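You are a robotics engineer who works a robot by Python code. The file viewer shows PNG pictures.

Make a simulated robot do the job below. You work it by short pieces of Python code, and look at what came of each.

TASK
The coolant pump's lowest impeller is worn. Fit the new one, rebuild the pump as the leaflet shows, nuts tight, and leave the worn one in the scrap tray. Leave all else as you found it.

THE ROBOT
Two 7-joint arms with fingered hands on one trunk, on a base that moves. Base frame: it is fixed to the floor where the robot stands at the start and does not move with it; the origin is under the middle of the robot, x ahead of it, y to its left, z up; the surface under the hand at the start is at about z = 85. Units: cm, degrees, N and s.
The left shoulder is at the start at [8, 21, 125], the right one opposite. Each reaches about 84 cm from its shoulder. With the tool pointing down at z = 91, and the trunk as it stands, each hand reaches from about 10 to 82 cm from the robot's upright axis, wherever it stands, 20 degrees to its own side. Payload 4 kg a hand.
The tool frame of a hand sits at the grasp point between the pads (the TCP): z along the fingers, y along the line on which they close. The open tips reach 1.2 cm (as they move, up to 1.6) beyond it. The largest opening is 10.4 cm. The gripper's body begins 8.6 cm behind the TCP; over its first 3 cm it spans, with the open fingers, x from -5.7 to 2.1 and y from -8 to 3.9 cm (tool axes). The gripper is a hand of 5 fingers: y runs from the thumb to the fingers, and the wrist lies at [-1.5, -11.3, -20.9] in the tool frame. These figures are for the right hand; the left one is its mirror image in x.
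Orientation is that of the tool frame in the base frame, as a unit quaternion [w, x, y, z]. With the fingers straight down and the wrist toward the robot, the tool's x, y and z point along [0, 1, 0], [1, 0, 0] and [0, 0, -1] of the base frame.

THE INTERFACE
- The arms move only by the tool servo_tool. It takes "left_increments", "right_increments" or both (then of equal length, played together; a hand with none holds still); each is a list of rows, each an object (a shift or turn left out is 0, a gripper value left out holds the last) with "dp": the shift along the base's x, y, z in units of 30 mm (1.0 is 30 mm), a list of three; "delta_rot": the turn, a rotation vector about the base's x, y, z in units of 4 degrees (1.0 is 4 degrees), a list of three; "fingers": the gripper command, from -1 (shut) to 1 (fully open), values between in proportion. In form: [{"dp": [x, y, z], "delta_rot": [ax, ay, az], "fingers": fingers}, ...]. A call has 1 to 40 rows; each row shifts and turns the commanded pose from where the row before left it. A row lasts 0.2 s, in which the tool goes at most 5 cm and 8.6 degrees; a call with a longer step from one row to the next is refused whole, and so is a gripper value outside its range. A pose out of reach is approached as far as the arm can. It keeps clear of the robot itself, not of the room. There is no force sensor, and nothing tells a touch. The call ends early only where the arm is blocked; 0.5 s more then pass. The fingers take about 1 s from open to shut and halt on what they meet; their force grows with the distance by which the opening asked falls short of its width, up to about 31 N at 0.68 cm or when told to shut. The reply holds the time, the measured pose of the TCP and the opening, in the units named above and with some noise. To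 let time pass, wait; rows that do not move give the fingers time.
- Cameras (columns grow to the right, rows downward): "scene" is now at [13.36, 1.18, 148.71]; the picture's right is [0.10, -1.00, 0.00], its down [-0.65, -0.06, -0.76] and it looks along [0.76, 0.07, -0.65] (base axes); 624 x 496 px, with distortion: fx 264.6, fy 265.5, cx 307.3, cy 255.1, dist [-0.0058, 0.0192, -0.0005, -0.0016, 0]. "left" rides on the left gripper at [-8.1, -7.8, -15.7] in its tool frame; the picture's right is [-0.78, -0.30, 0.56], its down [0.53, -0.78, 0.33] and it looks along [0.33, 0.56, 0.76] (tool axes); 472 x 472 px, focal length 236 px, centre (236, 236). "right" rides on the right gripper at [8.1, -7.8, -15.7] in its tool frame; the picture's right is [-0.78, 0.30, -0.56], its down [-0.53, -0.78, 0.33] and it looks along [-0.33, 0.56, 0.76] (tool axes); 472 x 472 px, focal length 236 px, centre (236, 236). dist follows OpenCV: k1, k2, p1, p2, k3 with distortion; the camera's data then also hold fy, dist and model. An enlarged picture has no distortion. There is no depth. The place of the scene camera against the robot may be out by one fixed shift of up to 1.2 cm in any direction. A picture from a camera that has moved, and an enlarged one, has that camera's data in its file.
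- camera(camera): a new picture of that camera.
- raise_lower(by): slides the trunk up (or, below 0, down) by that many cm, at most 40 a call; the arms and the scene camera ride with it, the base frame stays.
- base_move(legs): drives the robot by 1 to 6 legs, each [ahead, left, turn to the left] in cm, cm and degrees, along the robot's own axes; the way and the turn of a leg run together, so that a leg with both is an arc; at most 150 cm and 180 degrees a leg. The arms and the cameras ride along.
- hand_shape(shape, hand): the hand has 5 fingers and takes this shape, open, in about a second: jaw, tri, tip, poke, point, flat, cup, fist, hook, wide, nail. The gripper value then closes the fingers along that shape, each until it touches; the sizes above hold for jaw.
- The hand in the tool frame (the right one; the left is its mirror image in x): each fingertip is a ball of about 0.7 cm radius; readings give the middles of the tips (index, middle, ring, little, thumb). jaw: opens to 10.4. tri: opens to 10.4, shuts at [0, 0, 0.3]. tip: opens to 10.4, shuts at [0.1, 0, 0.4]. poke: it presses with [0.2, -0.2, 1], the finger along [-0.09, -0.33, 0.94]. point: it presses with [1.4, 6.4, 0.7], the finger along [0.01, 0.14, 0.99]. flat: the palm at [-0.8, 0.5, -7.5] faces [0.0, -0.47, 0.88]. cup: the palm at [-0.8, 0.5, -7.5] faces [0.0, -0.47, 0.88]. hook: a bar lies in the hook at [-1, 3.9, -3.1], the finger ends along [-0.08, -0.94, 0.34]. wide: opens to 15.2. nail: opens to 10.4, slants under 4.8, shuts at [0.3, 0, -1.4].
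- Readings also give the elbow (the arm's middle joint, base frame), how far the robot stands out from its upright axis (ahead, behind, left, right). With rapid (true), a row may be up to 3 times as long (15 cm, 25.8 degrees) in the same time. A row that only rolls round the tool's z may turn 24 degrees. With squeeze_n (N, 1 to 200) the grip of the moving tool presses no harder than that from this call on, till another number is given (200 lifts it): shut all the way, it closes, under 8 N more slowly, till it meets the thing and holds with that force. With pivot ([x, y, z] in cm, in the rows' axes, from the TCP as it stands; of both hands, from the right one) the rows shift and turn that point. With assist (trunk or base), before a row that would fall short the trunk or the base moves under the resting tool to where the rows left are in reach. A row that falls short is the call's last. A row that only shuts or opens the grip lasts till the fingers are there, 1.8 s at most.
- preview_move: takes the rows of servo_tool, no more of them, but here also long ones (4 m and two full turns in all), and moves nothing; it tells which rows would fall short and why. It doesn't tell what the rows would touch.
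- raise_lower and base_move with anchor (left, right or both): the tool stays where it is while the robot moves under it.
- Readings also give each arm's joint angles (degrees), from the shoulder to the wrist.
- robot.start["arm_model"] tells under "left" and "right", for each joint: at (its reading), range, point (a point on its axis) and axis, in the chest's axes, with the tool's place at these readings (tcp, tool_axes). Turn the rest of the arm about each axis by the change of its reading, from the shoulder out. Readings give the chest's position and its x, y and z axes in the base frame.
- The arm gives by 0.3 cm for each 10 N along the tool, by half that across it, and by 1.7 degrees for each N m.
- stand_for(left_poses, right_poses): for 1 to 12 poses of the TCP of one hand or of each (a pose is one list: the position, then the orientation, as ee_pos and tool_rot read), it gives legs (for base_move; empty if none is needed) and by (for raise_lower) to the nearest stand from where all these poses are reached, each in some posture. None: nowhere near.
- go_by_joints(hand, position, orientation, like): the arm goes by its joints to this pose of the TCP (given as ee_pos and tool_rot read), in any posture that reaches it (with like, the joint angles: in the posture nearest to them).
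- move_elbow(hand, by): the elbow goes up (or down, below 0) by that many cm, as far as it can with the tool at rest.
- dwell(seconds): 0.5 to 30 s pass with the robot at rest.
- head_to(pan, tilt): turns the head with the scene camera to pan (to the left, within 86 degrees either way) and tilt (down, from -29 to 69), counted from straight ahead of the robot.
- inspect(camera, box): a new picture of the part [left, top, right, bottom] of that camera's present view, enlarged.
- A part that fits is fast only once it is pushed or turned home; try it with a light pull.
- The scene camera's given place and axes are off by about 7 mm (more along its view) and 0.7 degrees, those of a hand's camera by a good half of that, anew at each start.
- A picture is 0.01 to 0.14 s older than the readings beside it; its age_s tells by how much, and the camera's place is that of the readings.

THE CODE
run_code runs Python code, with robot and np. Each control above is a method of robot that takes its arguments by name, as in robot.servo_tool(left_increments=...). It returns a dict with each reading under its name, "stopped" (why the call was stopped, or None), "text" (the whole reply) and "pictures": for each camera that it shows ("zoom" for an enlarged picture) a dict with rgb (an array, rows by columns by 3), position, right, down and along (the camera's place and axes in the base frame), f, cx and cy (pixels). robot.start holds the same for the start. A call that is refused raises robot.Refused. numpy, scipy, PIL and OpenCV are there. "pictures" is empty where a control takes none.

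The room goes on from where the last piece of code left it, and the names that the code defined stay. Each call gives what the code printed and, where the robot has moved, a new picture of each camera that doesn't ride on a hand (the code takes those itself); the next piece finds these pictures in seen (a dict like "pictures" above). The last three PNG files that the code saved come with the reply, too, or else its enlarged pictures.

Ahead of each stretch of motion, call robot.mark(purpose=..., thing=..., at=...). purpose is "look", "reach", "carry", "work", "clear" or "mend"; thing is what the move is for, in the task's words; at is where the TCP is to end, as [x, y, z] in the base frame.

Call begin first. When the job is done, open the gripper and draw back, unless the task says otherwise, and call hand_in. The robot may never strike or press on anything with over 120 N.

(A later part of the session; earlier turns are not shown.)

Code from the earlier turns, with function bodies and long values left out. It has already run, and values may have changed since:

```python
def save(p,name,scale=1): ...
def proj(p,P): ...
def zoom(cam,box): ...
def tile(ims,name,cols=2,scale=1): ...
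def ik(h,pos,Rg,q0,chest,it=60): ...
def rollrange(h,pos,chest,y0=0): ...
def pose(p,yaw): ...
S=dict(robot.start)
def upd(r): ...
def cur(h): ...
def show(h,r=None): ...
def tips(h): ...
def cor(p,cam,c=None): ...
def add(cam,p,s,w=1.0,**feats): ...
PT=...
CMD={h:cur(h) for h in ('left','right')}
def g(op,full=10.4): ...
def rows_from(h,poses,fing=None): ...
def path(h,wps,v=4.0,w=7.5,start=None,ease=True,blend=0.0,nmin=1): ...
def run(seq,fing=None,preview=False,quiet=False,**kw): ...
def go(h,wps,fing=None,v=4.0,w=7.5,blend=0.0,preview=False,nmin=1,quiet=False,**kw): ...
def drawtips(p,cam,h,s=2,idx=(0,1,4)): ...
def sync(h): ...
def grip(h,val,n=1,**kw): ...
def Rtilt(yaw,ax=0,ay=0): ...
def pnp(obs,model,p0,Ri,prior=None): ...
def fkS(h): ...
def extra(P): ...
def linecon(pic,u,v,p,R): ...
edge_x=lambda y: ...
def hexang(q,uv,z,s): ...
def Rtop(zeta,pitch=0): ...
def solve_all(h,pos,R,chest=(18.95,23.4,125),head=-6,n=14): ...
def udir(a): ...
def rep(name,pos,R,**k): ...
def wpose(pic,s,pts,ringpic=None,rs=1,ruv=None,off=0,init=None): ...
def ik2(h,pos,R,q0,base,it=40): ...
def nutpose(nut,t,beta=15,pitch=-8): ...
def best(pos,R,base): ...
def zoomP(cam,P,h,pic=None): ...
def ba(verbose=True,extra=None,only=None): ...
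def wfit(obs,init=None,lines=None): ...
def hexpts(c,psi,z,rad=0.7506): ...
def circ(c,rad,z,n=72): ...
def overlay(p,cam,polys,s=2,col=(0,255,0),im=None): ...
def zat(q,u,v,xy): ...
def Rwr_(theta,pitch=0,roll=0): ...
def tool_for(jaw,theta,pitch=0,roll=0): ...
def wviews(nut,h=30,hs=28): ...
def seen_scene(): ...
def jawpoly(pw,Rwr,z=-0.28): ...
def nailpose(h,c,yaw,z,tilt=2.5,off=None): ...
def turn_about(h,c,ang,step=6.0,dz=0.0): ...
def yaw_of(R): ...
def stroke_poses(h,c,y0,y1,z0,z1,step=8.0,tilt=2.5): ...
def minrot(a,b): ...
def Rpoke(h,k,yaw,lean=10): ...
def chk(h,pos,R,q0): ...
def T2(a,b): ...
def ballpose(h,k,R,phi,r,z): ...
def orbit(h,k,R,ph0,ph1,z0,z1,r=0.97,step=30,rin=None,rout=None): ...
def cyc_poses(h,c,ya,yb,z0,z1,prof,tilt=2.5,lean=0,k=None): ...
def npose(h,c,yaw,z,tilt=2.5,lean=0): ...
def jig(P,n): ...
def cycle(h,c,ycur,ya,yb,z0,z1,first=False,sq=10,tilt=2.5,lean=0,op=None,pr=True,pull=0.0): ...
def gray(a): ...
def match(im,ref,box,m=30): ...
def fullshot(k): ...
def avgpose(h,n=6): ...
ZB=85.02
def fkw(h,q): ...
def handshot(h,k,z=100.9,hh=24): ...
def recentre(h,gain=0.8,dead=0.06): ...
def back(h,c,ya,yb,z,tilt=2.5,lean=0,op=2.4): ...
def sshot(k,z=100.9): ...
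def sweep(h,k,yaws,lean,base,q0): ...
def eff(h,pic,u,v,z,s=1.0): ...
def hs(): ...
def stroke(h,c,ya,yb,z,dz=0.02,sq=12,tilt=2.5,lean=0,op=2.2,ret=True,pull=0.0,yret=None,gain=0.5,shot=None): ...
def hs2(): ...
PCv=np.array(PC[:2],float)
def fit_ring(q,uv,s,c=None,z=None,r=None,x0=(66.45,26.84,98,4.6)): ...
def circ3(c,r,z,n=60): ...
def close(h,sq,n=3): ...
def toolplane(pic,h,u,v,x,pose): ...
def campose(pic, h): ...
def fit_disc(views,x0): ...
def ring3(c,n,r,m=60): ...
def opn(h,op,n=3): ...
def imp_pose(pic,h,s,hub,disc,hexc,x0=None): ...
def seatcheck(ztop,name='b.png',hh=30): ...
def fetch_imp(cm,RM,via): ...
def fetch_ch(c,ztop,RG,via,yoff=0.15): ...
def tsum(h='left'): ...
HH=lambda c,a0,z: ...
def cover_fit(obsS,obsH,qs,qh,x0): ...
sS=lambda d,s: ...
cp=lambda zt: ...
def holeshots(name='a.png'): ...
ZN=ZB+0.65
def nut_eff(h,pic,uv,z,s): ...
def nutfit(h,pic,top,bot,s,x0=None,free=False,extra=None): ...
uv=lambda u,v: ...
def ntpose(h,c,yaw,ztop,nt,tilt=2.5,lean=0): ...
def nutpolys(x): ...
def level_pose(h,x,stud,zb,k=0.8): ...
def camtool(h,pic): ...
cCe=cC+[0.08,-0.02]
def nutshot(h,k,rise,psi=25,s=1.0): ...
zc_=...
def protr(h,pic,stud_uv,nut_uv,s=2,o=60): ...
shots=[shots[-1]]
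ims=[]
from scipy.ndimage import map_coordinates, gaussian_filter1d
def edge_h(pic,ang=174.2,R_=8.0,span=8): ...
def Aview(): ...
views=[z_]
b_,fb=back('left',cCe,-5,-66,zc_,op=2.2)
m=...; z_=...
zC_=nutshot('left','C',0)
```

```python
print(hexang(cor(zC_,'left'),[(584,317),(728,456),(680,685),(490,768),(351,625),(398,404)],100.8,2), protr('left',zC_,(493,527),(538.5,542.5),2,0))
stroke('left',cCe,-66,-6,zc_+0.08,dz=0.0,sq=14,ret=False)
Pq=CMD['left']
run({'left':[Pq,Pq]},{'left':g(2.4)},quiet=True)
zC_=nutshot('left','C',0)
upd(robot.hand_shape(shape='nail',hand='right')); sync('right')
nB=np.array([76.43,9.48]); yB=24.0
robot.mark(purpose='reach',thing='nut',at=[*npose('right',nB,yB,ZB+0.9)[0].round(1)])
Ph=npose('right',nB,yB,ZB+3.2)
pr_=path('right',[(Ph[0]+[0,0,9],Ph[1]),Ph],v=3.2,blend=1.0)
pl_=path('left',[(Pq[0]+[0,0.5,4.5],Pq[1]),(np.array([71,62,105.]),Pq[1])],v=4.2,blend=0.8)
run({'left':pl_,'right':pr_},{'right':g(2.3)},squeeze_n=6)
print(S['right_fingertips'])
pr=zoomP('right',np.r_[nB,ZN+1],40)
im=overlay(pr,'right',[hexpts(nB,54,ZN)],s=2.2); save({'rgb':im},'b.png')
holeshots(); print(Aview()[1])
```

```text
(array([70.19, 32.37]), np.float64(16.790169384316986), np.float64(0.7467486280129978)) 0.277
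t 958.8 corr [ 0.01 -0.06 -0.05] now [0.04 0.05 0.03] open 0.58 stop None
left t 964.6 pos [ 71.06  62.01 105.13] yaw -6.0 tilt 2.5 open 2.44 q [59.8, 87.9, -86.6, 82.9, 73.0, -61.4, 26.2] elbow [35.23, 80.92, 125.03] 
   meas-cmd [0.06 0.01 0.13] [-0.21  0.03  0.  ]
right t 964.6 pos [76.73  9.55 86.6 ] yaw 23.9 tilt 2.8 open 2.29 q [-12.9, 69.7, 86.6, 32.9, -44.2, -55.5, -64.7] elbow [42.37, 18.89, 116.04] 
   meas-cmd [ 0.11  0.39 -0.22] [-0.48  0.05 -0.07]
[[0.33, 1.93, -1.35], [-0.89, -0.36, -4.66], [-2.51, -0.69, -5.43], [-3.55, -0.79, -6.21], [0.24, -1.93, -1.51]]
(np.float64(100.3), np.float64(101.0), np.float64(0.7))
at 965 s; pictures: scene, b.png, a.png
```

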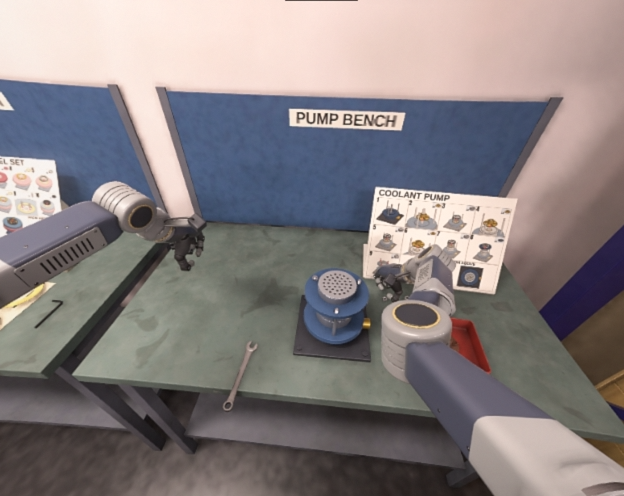

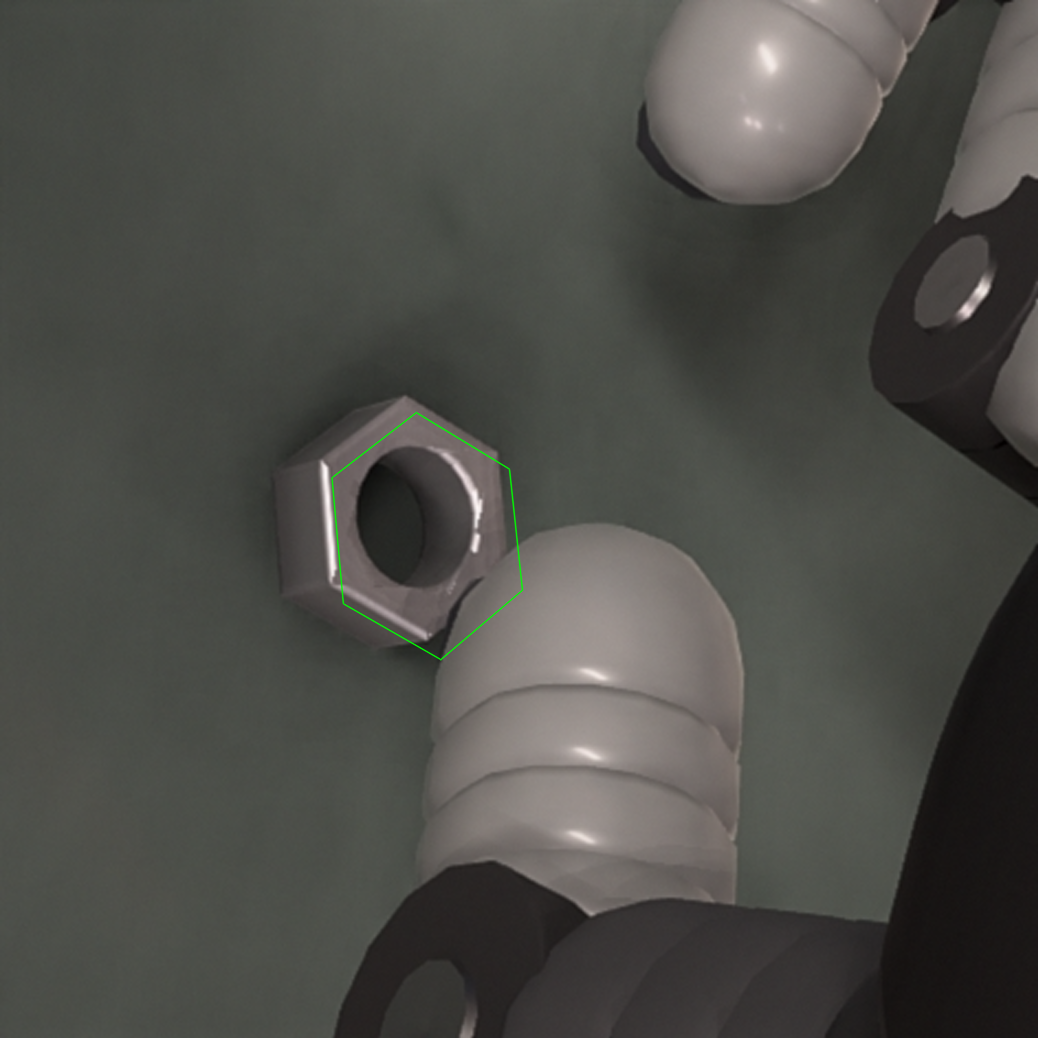

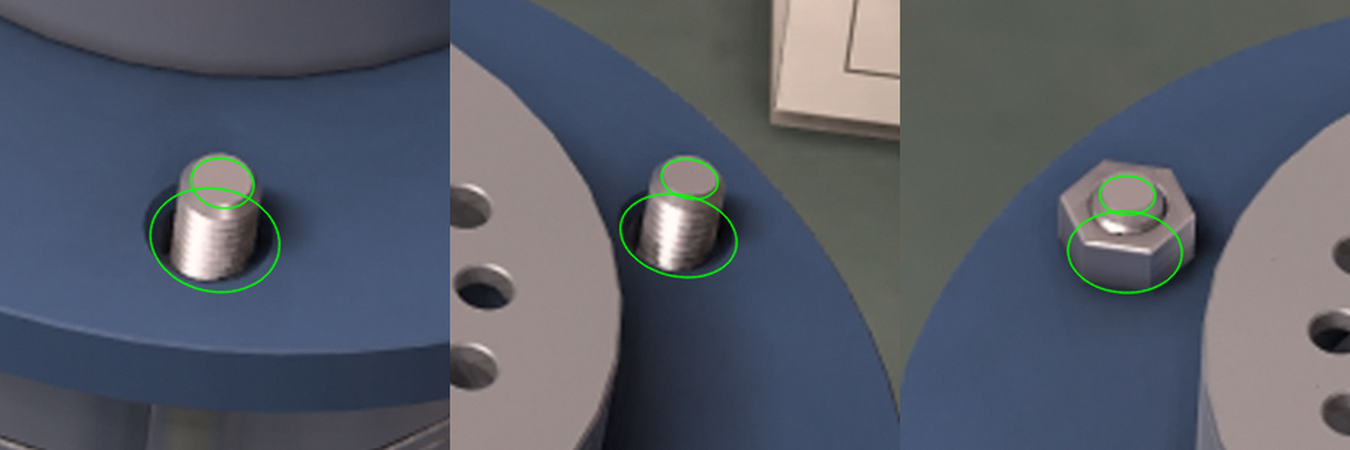

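```python
A_FREE=0.70
zlf=zoom('scene',[355,178,525,305]); save(zlf,'a.png',2.2)
prw=robot.camera(camera='right')['pictures']['right']; save(prw,'b.png',2)
```

```text
at 965 s; pictures: a.png, b.png
```

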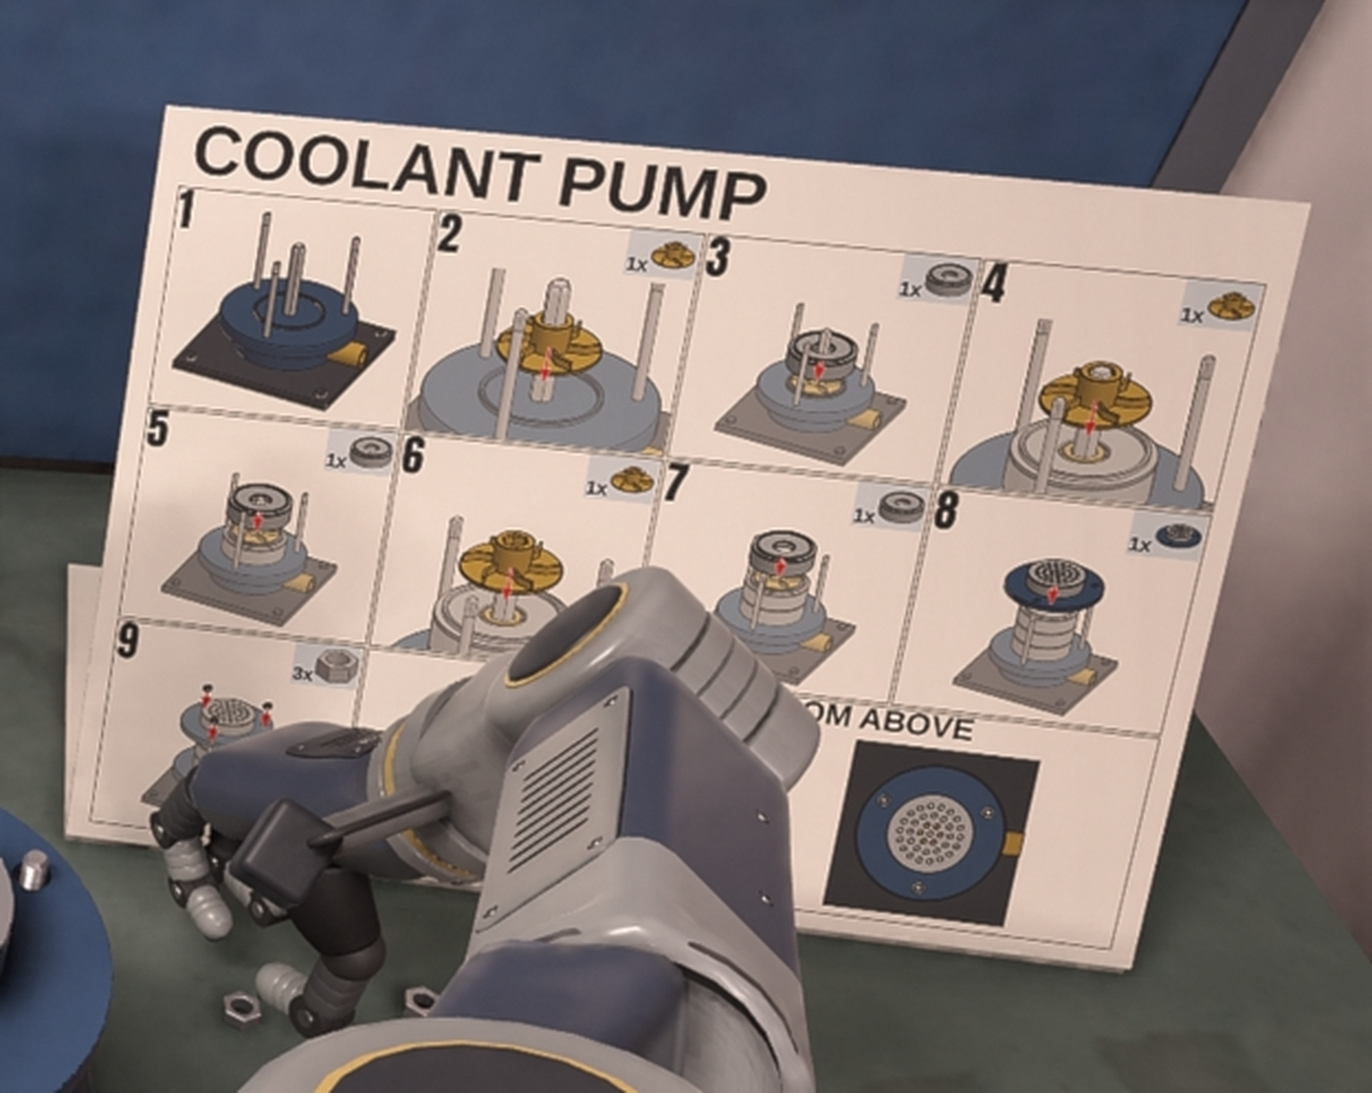

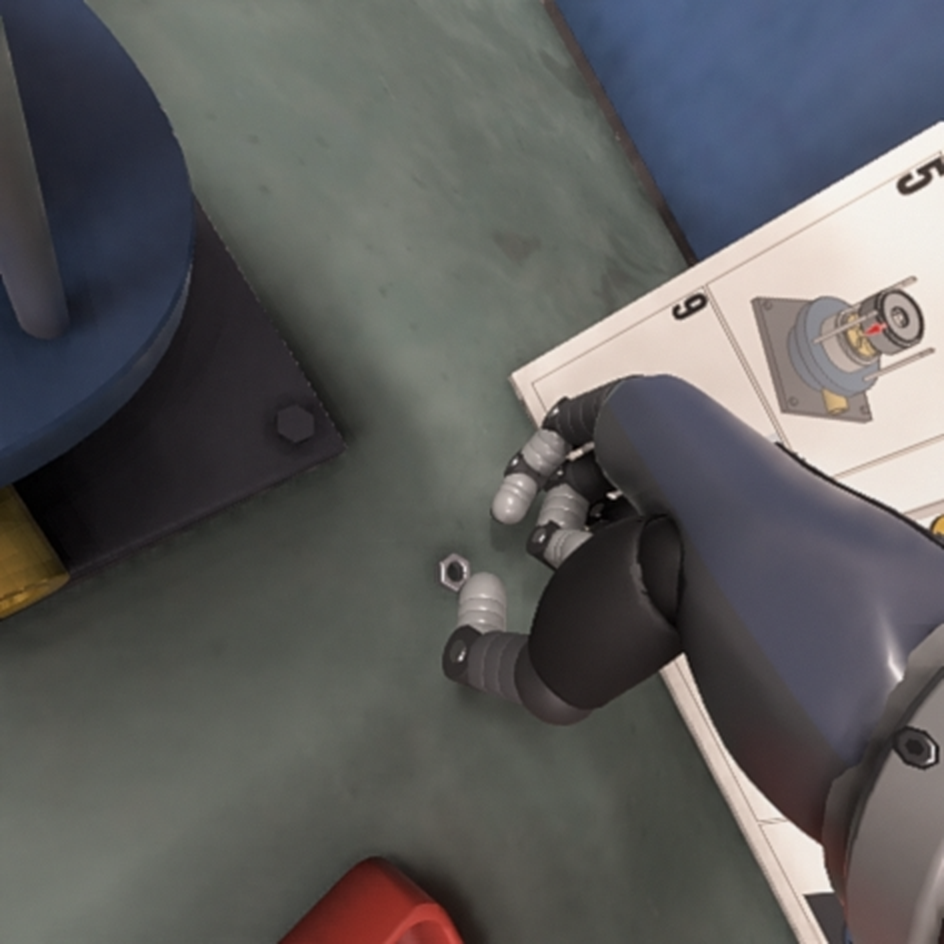

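```python
ce,psi=nut_eff('right',pr,[(405,396),(498,453),(511,574),(429,640),(332,586),(321,461)],ZN,2.2)
dz=ce[2]-ZN; yB=psi-30
robot.mark(purpose='reach',thing='nut',at=[*npose('right',nB,yB,ZB+0.9)[0].round(1)])
run({'right':[npose('right',ce,yB,ZB+dz+z) for z in (2.3,1.5,1.05,0.8)]})
close('right',6,3); print(S['right_opening'],S['right_fingertips'],cur('right')[0])
a=zoomP('right',np.r_[nB,ZN],24)
robot.mark(purpose='carry',thing='nut',at=[69.2,20.8,101])
p0,R0_=CMD['right']
run({'right':[(p0+[0,0,d],R0_) for d in (0.4,1.2,2.0)]}); print(S['right_opening'],S['right_fingertips'])
tp=tips('right')[[0,4]].mean(0)
b=zoomP('scene',tp+[0,0,-0.5],12); pr=zoomP('right',tp+[0,0,-0.4],24)
tile([a,pr,b],'a.png',cols=3,scale=1.0)
```

```text
seen [76.44  9.61] 54.0 0.746 in cmd frame [76.32  9.22 85.89]
right t 965.7 pos [76.69  9.02 84.57] yaw 23.7 tilt 2.9 open 2.29 q [-10.5, 67.9, 86.2, 28.9, -43.6, -52.9, -64.8] elbow [42.3, 17.69, 114.73] 
   meas-cmd [ 0.18  0.12 -0.06] [-0.58  0.11 -0.28]
0.64 [[0.38, 0.92, -1.26], [-0.9, -0.38, -5.55], [-2.38, -0.71, -6.32], [-3.66, -0.72, -6.83], [0.33, -1.32, -1.49]] [76.77  9.09 84.73]
right t 968.6 pos [76.78  9.01 86.57] yaw 23.9 tilt 2.7 open 0.57 q [-12.5, 69.4, 85.7, 32.7, -43.2, -55.8, -64.9] elbow [42.9, 18.67, 115.17] 
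   meas-cmd [ 0.27  0.11 -0.06] [-0.54 -0.05 -0.03]
0.57 [[0.38, 0.92, -1.26], [-0.87, -0.22, -5.92], [-2.56, -0.5, -6.55], [-3.68, -0.54, -7.01], [0.16, -1.43, -1.45]]
at 969 s; pictures: scene, a.png
```

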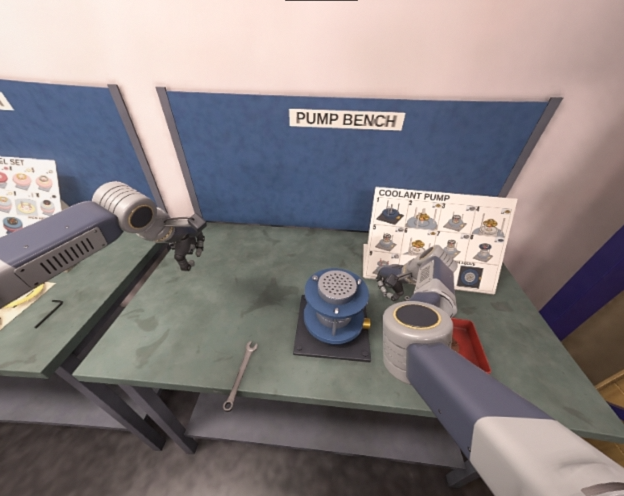

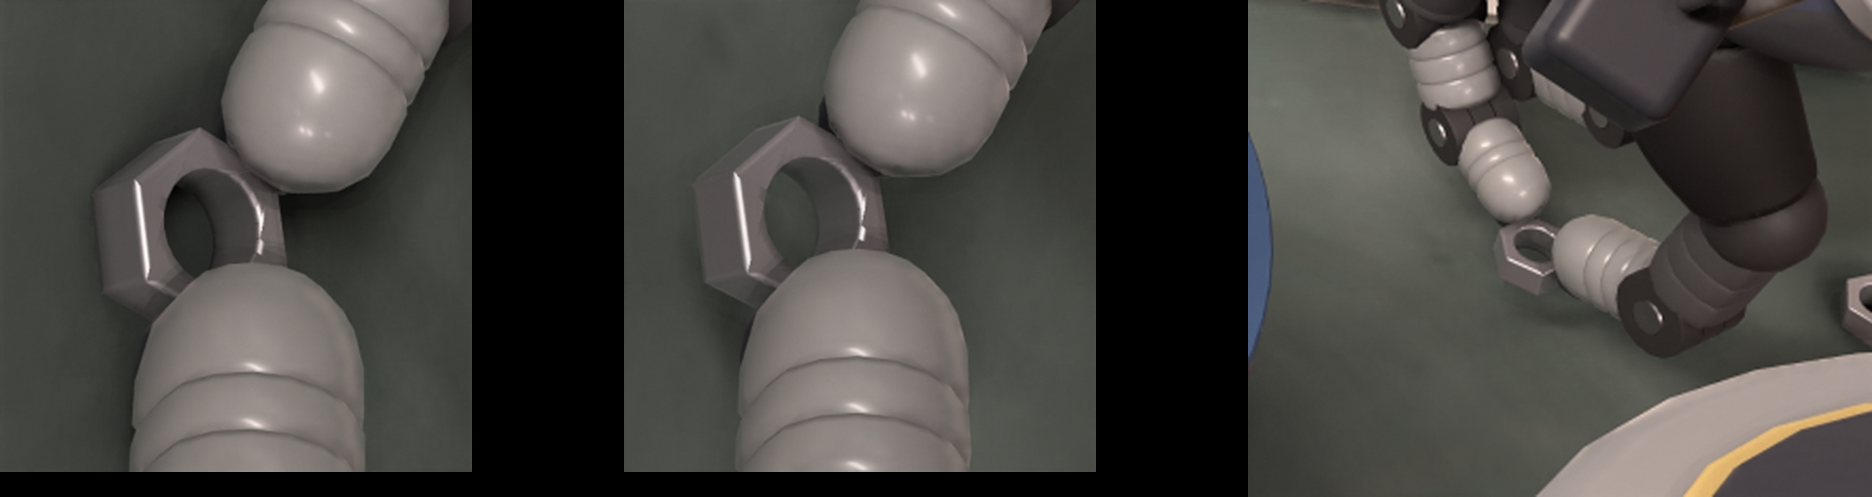

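```python
p,R=cur('right'); t0=p+R@np.array([0.37,-0.1,-1.4])+[0,0,-0.35]
x=nutfit('right',pr,{0:(175,117),1:(111,172),2:(124,277),-1:(255,180)},{1:(70,186),2:(81,282)},1,np.r_[t0,54],free=True)
nt=R.T@(x[:3]-p)
recentre('right',0.6)
P1=ntpose('right',PT['B'],55,102.3,nt)
wp=[(p0+[0,0,8],R0_),(np.array([74.5,11.5,102.]),Rtilt(42,2.5)),(P1[0]+[1.0,-2.5,3.0],Rtilt(53,2.5)),(P1[0]+[0,0,2],P1[1]),P1]
go('right',wp,v=3.2,w=6,blend=0.7,preview=True)
go('right',wp,v=3.2,w=6,blend=0.7)
print(S['right_opening'],S['right_fingertips'])
pr=zoomP('right',np.r_[PT['B'][:2],101.5],24); b=zoomP('scene',np.r_[PT['B'][:2],101.5],12)
im=overlay(pr,'right',[circ3(PT['B'],0.3,101.07),circ3(PT['B'],0.4,100.2),hexpts(PT['B'],25,102.3)],s=2); save({'rgb':im},'a.png')
im=overlay(b,'scene',[circ3(PT['B'],0.3,101.07),hexpts(PT['B'],25,102.3)],s=2); save({'rgb':im},'b.png')
```

```text
nut top [76.23  9.54 87.6 ] psi 52.7 tilt [-1.  0.] rms 1.51 tool [ 0.7  -0.33 -1.02]
11 rows: every row is in reach
right fingertips at the last pose, as now bent (base frame): [[70.1, 21.7, 102.6], [70.6, 20.3, 107.2], [71.8, 19.1, 107.8], [72.8, 18.4, 108.3], [69.0, 19.7, 102.8]]
right t 971.2 pos [ 69.93  20.58 101.24] yaw 54.8 tilt 2.6 open 0.56 q [-33.1, 81.6, 82.8, 60.0, -44.6, -89.5, -86.4] elbow [40.13, 28.89, 121.78] 
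   meas-cmd [ 0.04 -0.08 -0.03] [-0.15 -0.02 -0.16]
0.56 [[0.38, 0.92, -1.26], [-0.87, -0.22, -5.92], [-2.56, -0.5, -6.55], [-3.68, -0.54, -7.01], [0.16, -1.43, -1.45]]
at 971 s; pictures: scene, a.png, b.png
```

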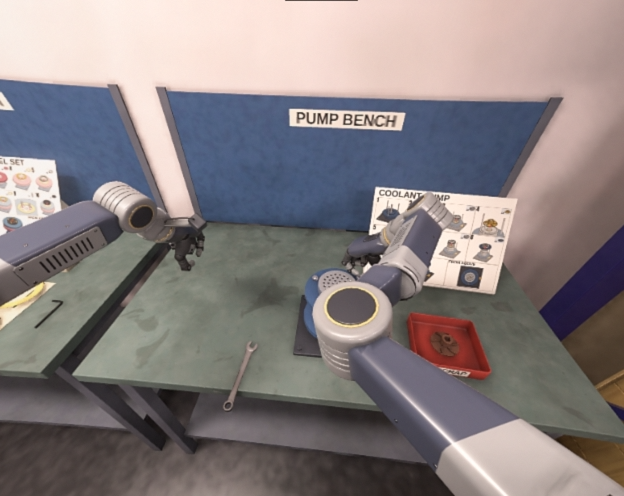

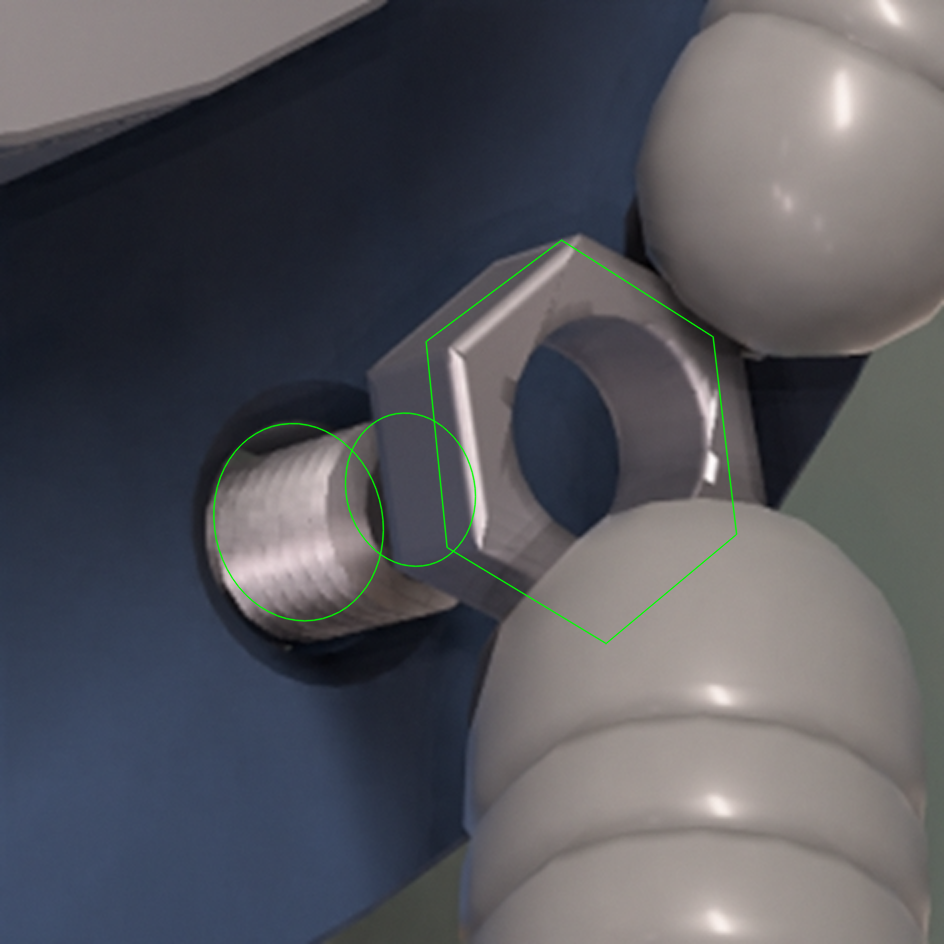

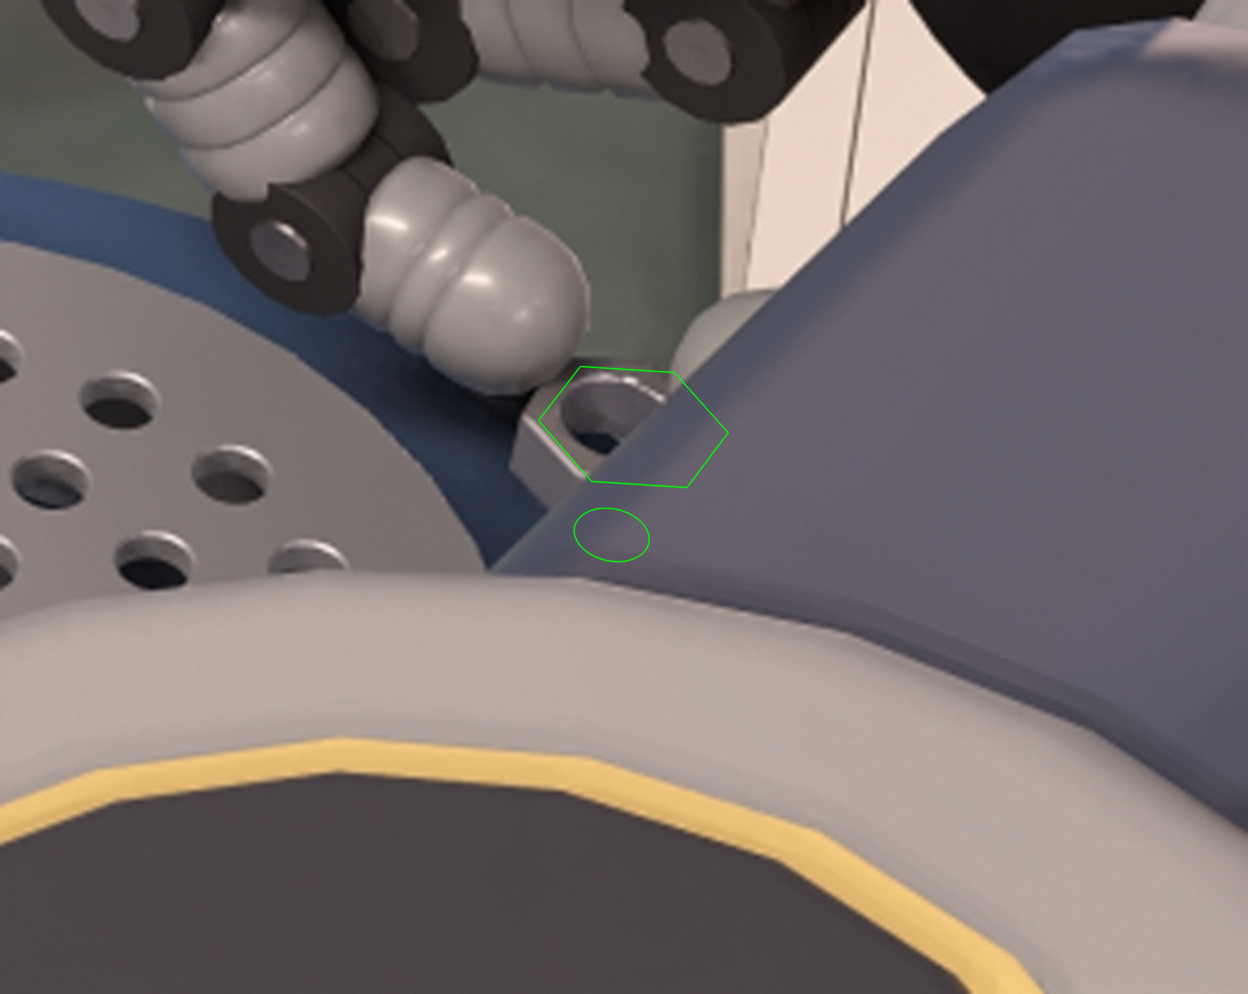

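```python
x=nutfit('right',pr,{0:(580,234),1:(450,347),2:(478,554)},{0:(496,262),1:(367,374),2:(396,569)},2,np.r_[PT['B'][:2],102.3,85],free=True)
(sB,_,_),res=fit_ring(cor(pr,'right'),[(327,510),(333,465),(352,436),(335,560),(365,598),(420,612),(455,604)],2,z=100.95,r=0.4,x0=(69.15,20.82,0,0)); print(sB,res)
im=overlay(pr,'right',nutpolys(x),s=2); im=overlay(pr,'right',[circ3(sB,0.4,z) for z in (100.95,100.2)]+[circ3(sB,0.28,101.07)],s=2,im=im,col=(255,0,0)); save({'rgb':im},'a.png')
x2=x.copy(); x2[:2]+=np.array(PT['B'][:2])-sB; print(x2[:3])
im=overlay(b,'scene',nutpolys(x2),s=2); save({'rgb':im[280:600,440:800]},'b.png',2.5)
```

```text
nut top [ 69.3   20.84 102.29] psi 89.0 tilt [ 1.2 -3.2] rms 0.29 tool [ 0.66 -0.2  -1.04]
[69.21 20.74] [-0.01 -0.   -0.01  0.01  0.01 -0.01 -0.  ]
[ 69.24  20.92 102.29]
at 971 s; pictures: a.png, b.png
```

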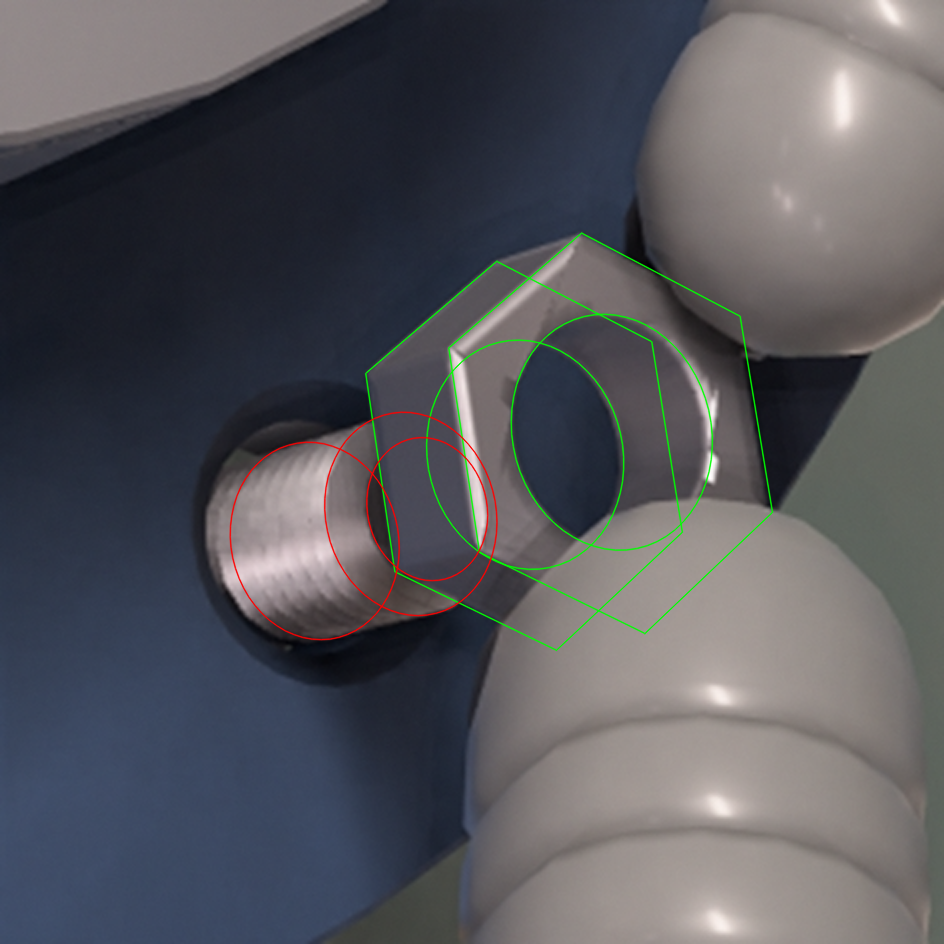

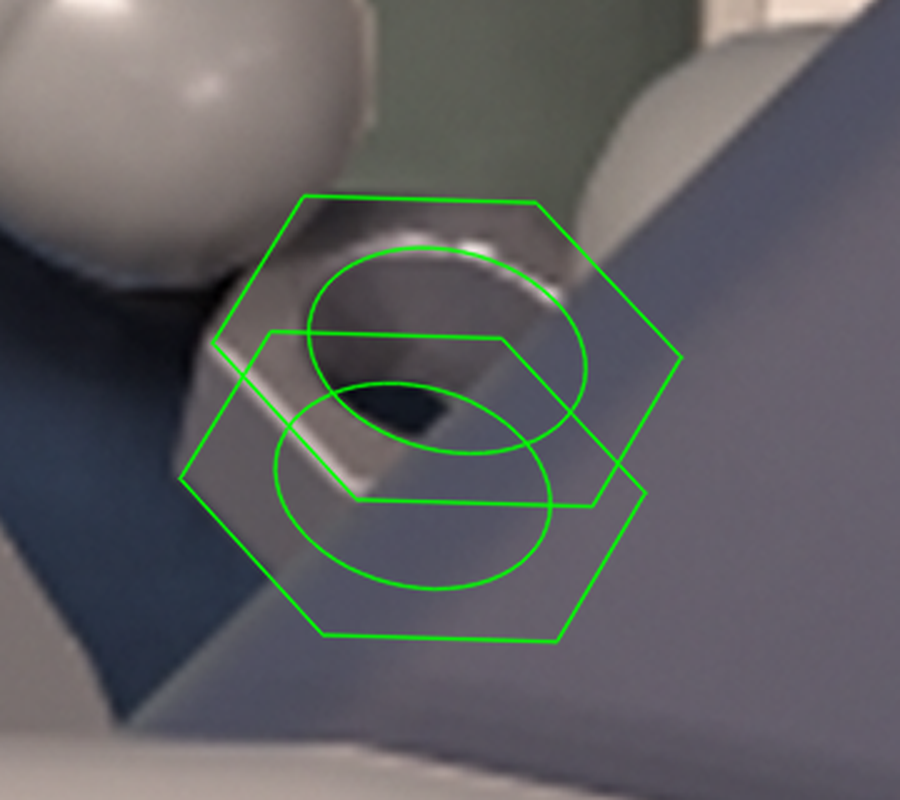

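```python
P2=level_pose('right',x,sB,101.17,0.8); print(P2[0],CMD['right'][0])
run({'right':path('right',[P2],v=1,w=3.5,ease=False,nmin=2)})
pr=zoomP('right',np.r_[PT['B'][:2],101.3],24); b=zoomP('scene',np.r_[PT['B'][:2],101.5],12)
im=overlay(pr,'right',[circ3(sB,0.4,z) for z in (100.95,100.2)]+[circ3(sB,0.28,101.07)],s=2,col=(255,0,0)); im=overlay(pr,'right',[hexpts(sB,29,101.82)],s=2,im=im); save({'rgb':im},'a.png')
im=overlay(b,'scene',[hexpts(PT['B'],29,101.82),hexpts(PT['B'],29,101.17)],s=2); save({'rgb':im[300:620,440:800]},'b.png',2.5)
```

```text
[ 69.75  20.54 100.78] [ 69.89  20.66 101.27]
right t 971.9 pos [ 69.91  20.58 100.91] yaw 55.0 tilt 4.9 open 0.56 q [-32.0, 81.4, 82.0, 57.3, -46.2, -89.8, -84.3] elbow [40.72, 28.34, 121.57] 
   meas-cmd [0.16 0.04 0.13] [-0.29 -0.31 -0.11]
at 972 s; pictures: scene, a.png, b.png
```

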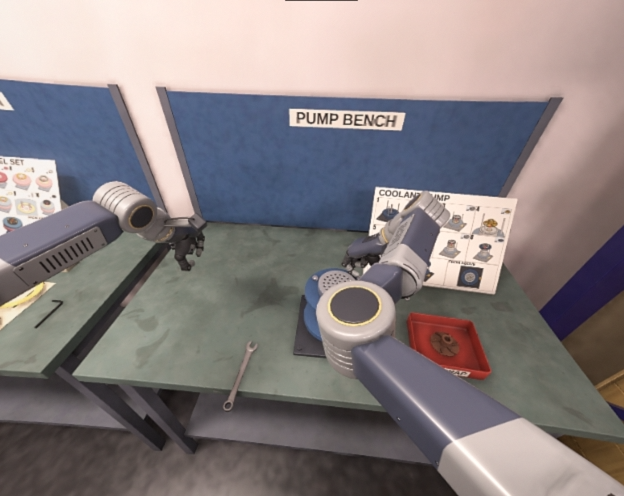

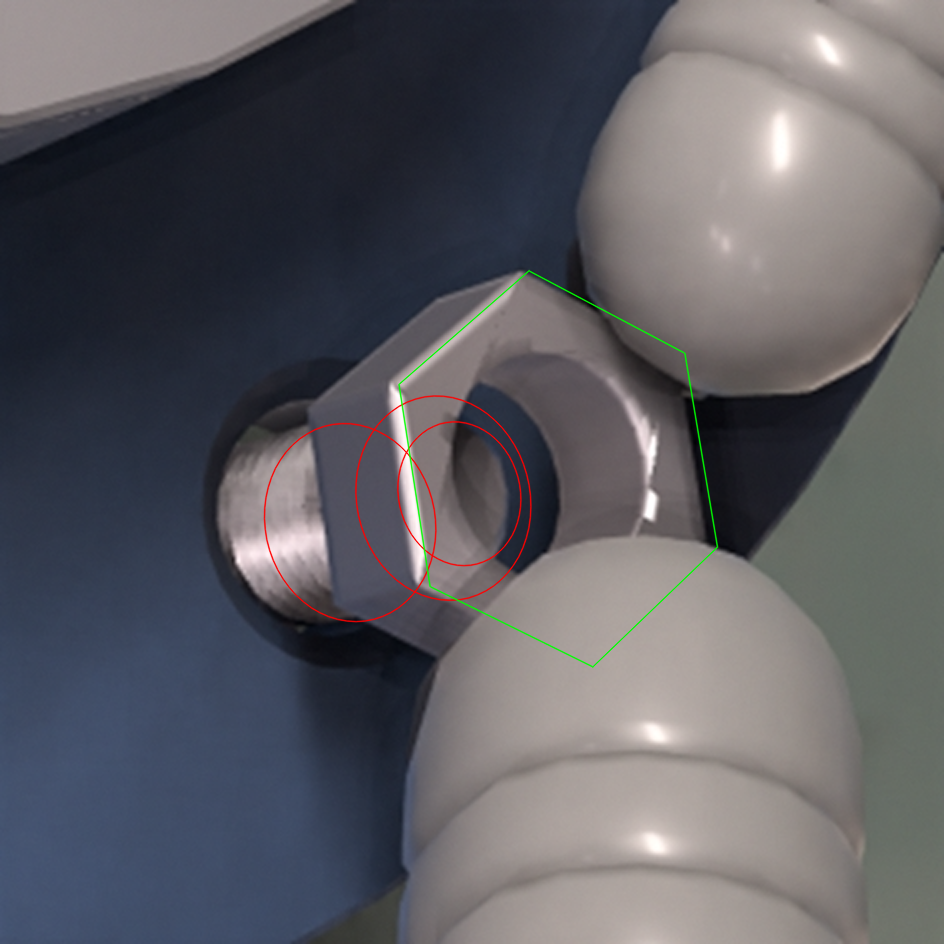

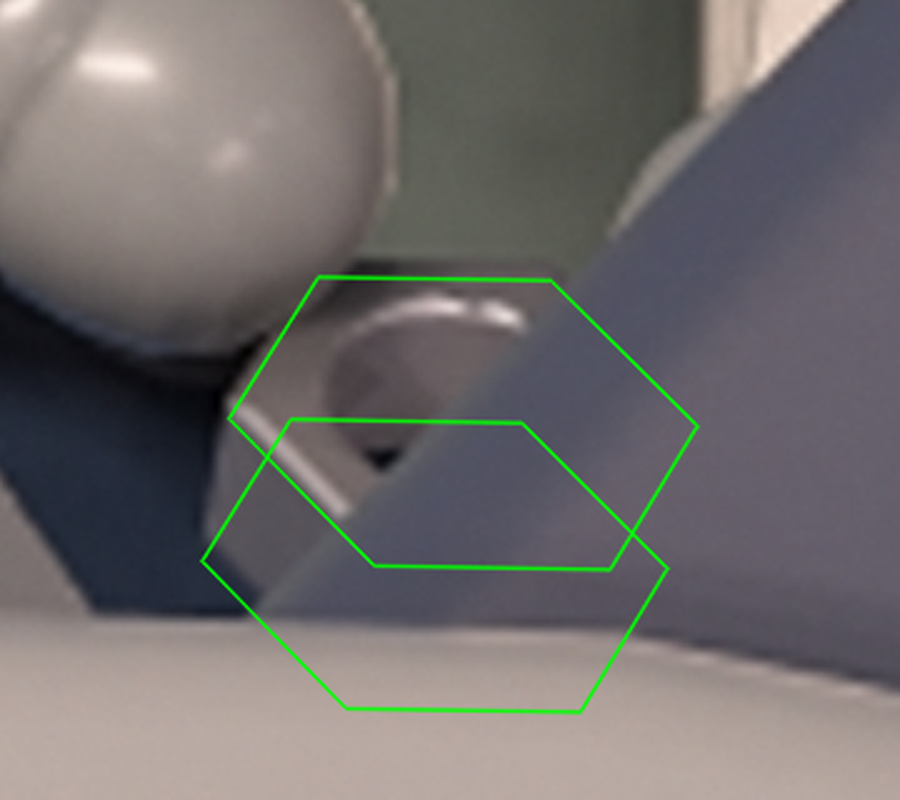

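```python
p2,R2=CMD['right']
run({'right':[(p2+[-0.06,0.01,-d],R2) for d in (0.1,0.25,0.4,0.53)]}); print(S['right_fingertips'])
pr=zoomP('right',np.r_[PT['B'][:2],101.3],24); b=zoomP('scene',np.r_[PT['B'][:2],101.5],12)
im=overlay(pr,'right',[hexpts(PT['B'],29,101.31),circ3(PT['B'],0.28,101.07)],s=2); save({'rgb':im},'a.png')
im=overlay(b,'scene',[hexpts(PT['B'],29,101.31),hexpts(PT['B'],29,100.66)],s=2); save({'rgb':im[300:620,440:800]},'b.png',2.5)
```

```text
right t 973.0 pos [ 69.87  20.57 100.51] yaw 54.9 tilt 5.2 open 0.57 q [-31.7, 80.9, 82.1, 56.5, -46.0, -89.5, -83.9] elbow [40.7, 28.0, 121.43] 
   meas-cmd [0.18 0.02 0.26] [-0.3   0.05 -0.23]
[[0.38, 0.92, -1.26], [-0.87, -0.22, -5.92], [-2.47, -0.48, -6.51], [-3.68, -0.54, -7.01], [0.4, -1.37, -1.37]]
at 973 s; pictures: scene, a.png, b.png
```

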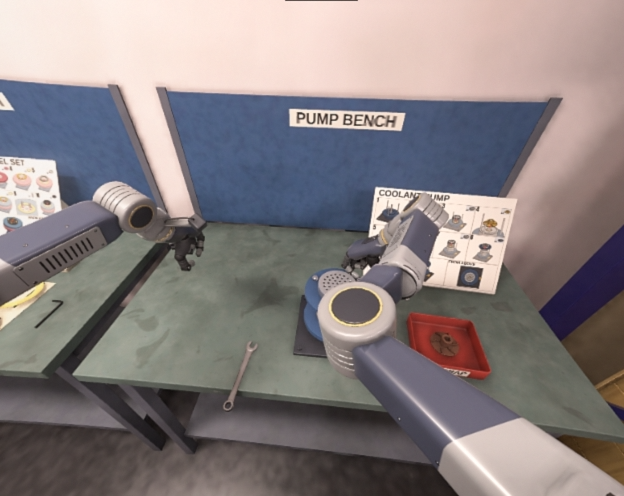

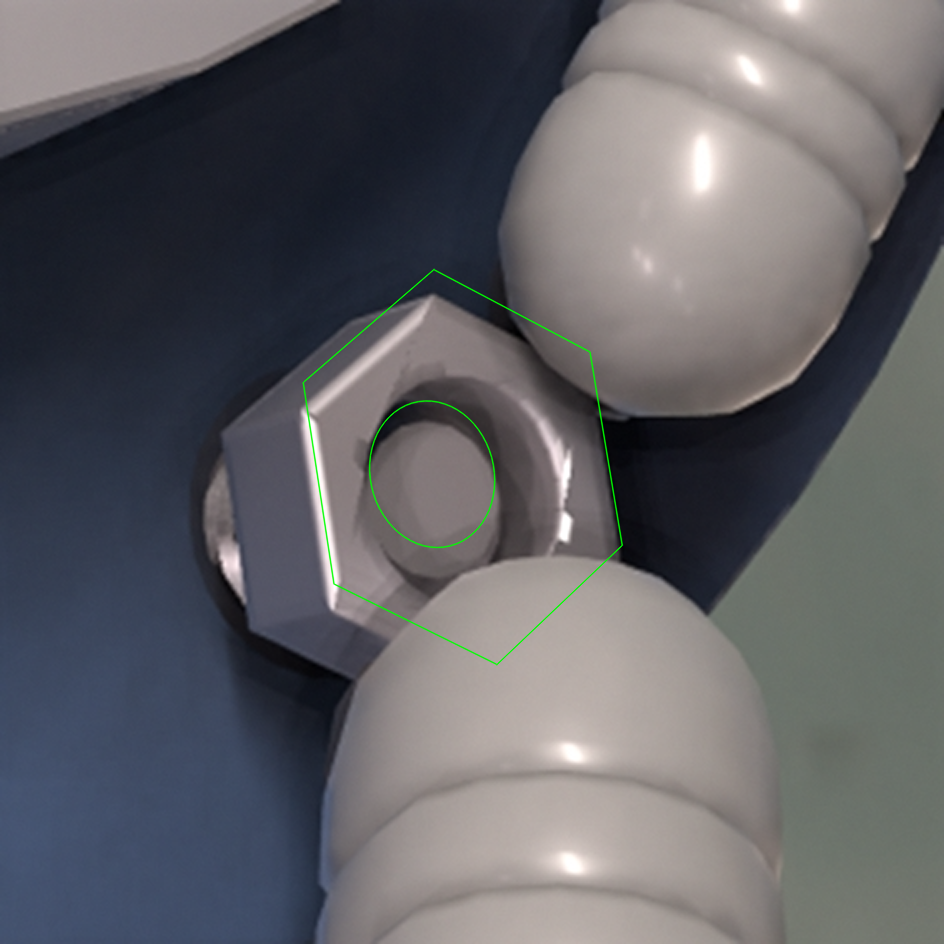

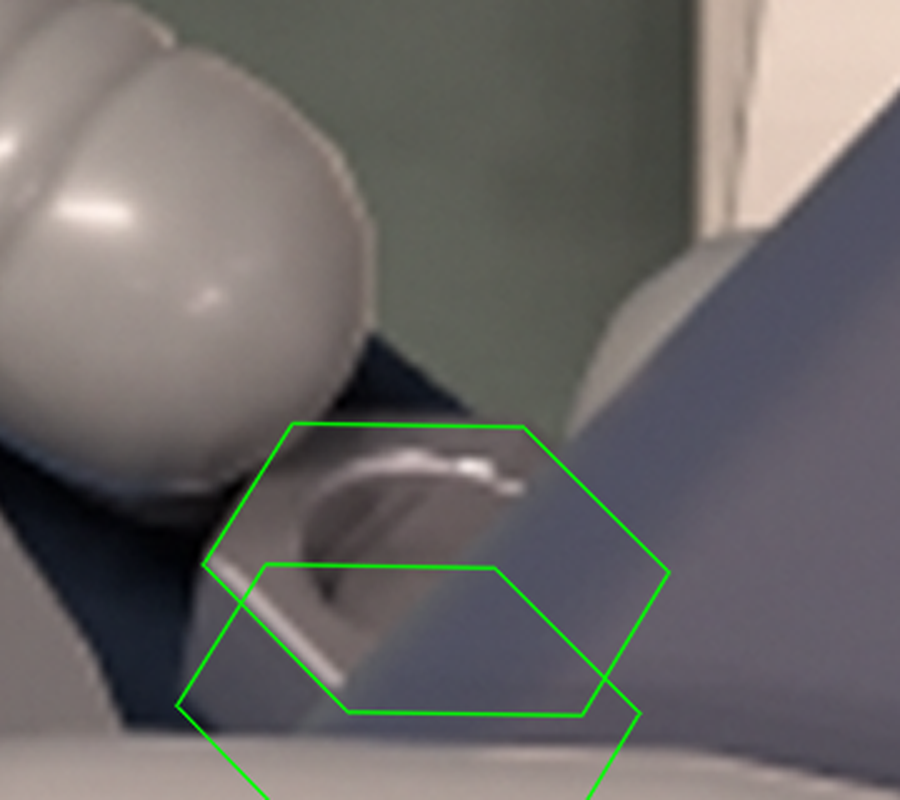

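```python
robot.mark(purpose='work',thing='nut',at=[69.6,20.6,100.1])
cB=np.array(PT['B'][:2]); cBe=cB+[0.02,-0.05]
e=cur('right')[0]-CMD['right'][0]; CMD['right']=(CMD['right'][0]+[0.1,0,0.05],CMD['right'][1])
p2,R2=CMD['right']; Pn=npose('right',cBe,56,101.5)
run({'right':[(p2,R2)]+path('right',[Pn],v=1,w=4,ease=False,nmin=2)},{'right':g(2.2)})
zb_=101.5; shots=[nutshot('right','B',0)]
for i in range(5):
    stroke('right',cBe,56,-4,zb_,dz=-0.04,sq=10); zb_-=0.03
    shots.append(nutshot('right','B',0))
tile([s_['rgb'][60:420,60:420] for s_ in shots],'a.png',cols=3,scale=1.3)
```

```text
right t 974.9 pos [ 69.61  20.58 100.31] yaw 55.8 tilt 3.1 open 2.14 q [-33.3, 81.6, 84.5, 60.1, -45.9, -89.1, -88.2] elbow [40.02, 28.85, 121.47] 
   meas-cmd [ 0.11 -0.02  0.21] [-0.55  0.24 -0.22]
t 979.3 corr [ 0.11 -0.02  0.21] now [-0.15  0.03 -0.07] open 2.18 stop None
t 983.3 corr [-0.15  0.03 -0.07] now [-0.12  0.1  -0.11] open 2.27 stop None
t 987.7 corr [-0.12  0.1  -0.11] now [-0.02 -0.02 -0.12] open 2.14 stop None
t 992.0 corr [-0.02 -0.02 -0.12] now [-0.06 -0.04 -0.14] open 2.14 stop None
t 996.3 corr [-0.06 -0.04 -0.14] now [ 0.07 -0.04  0.04] open 2.21 stop None
at 996 s; pictures: scene, a.png
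```

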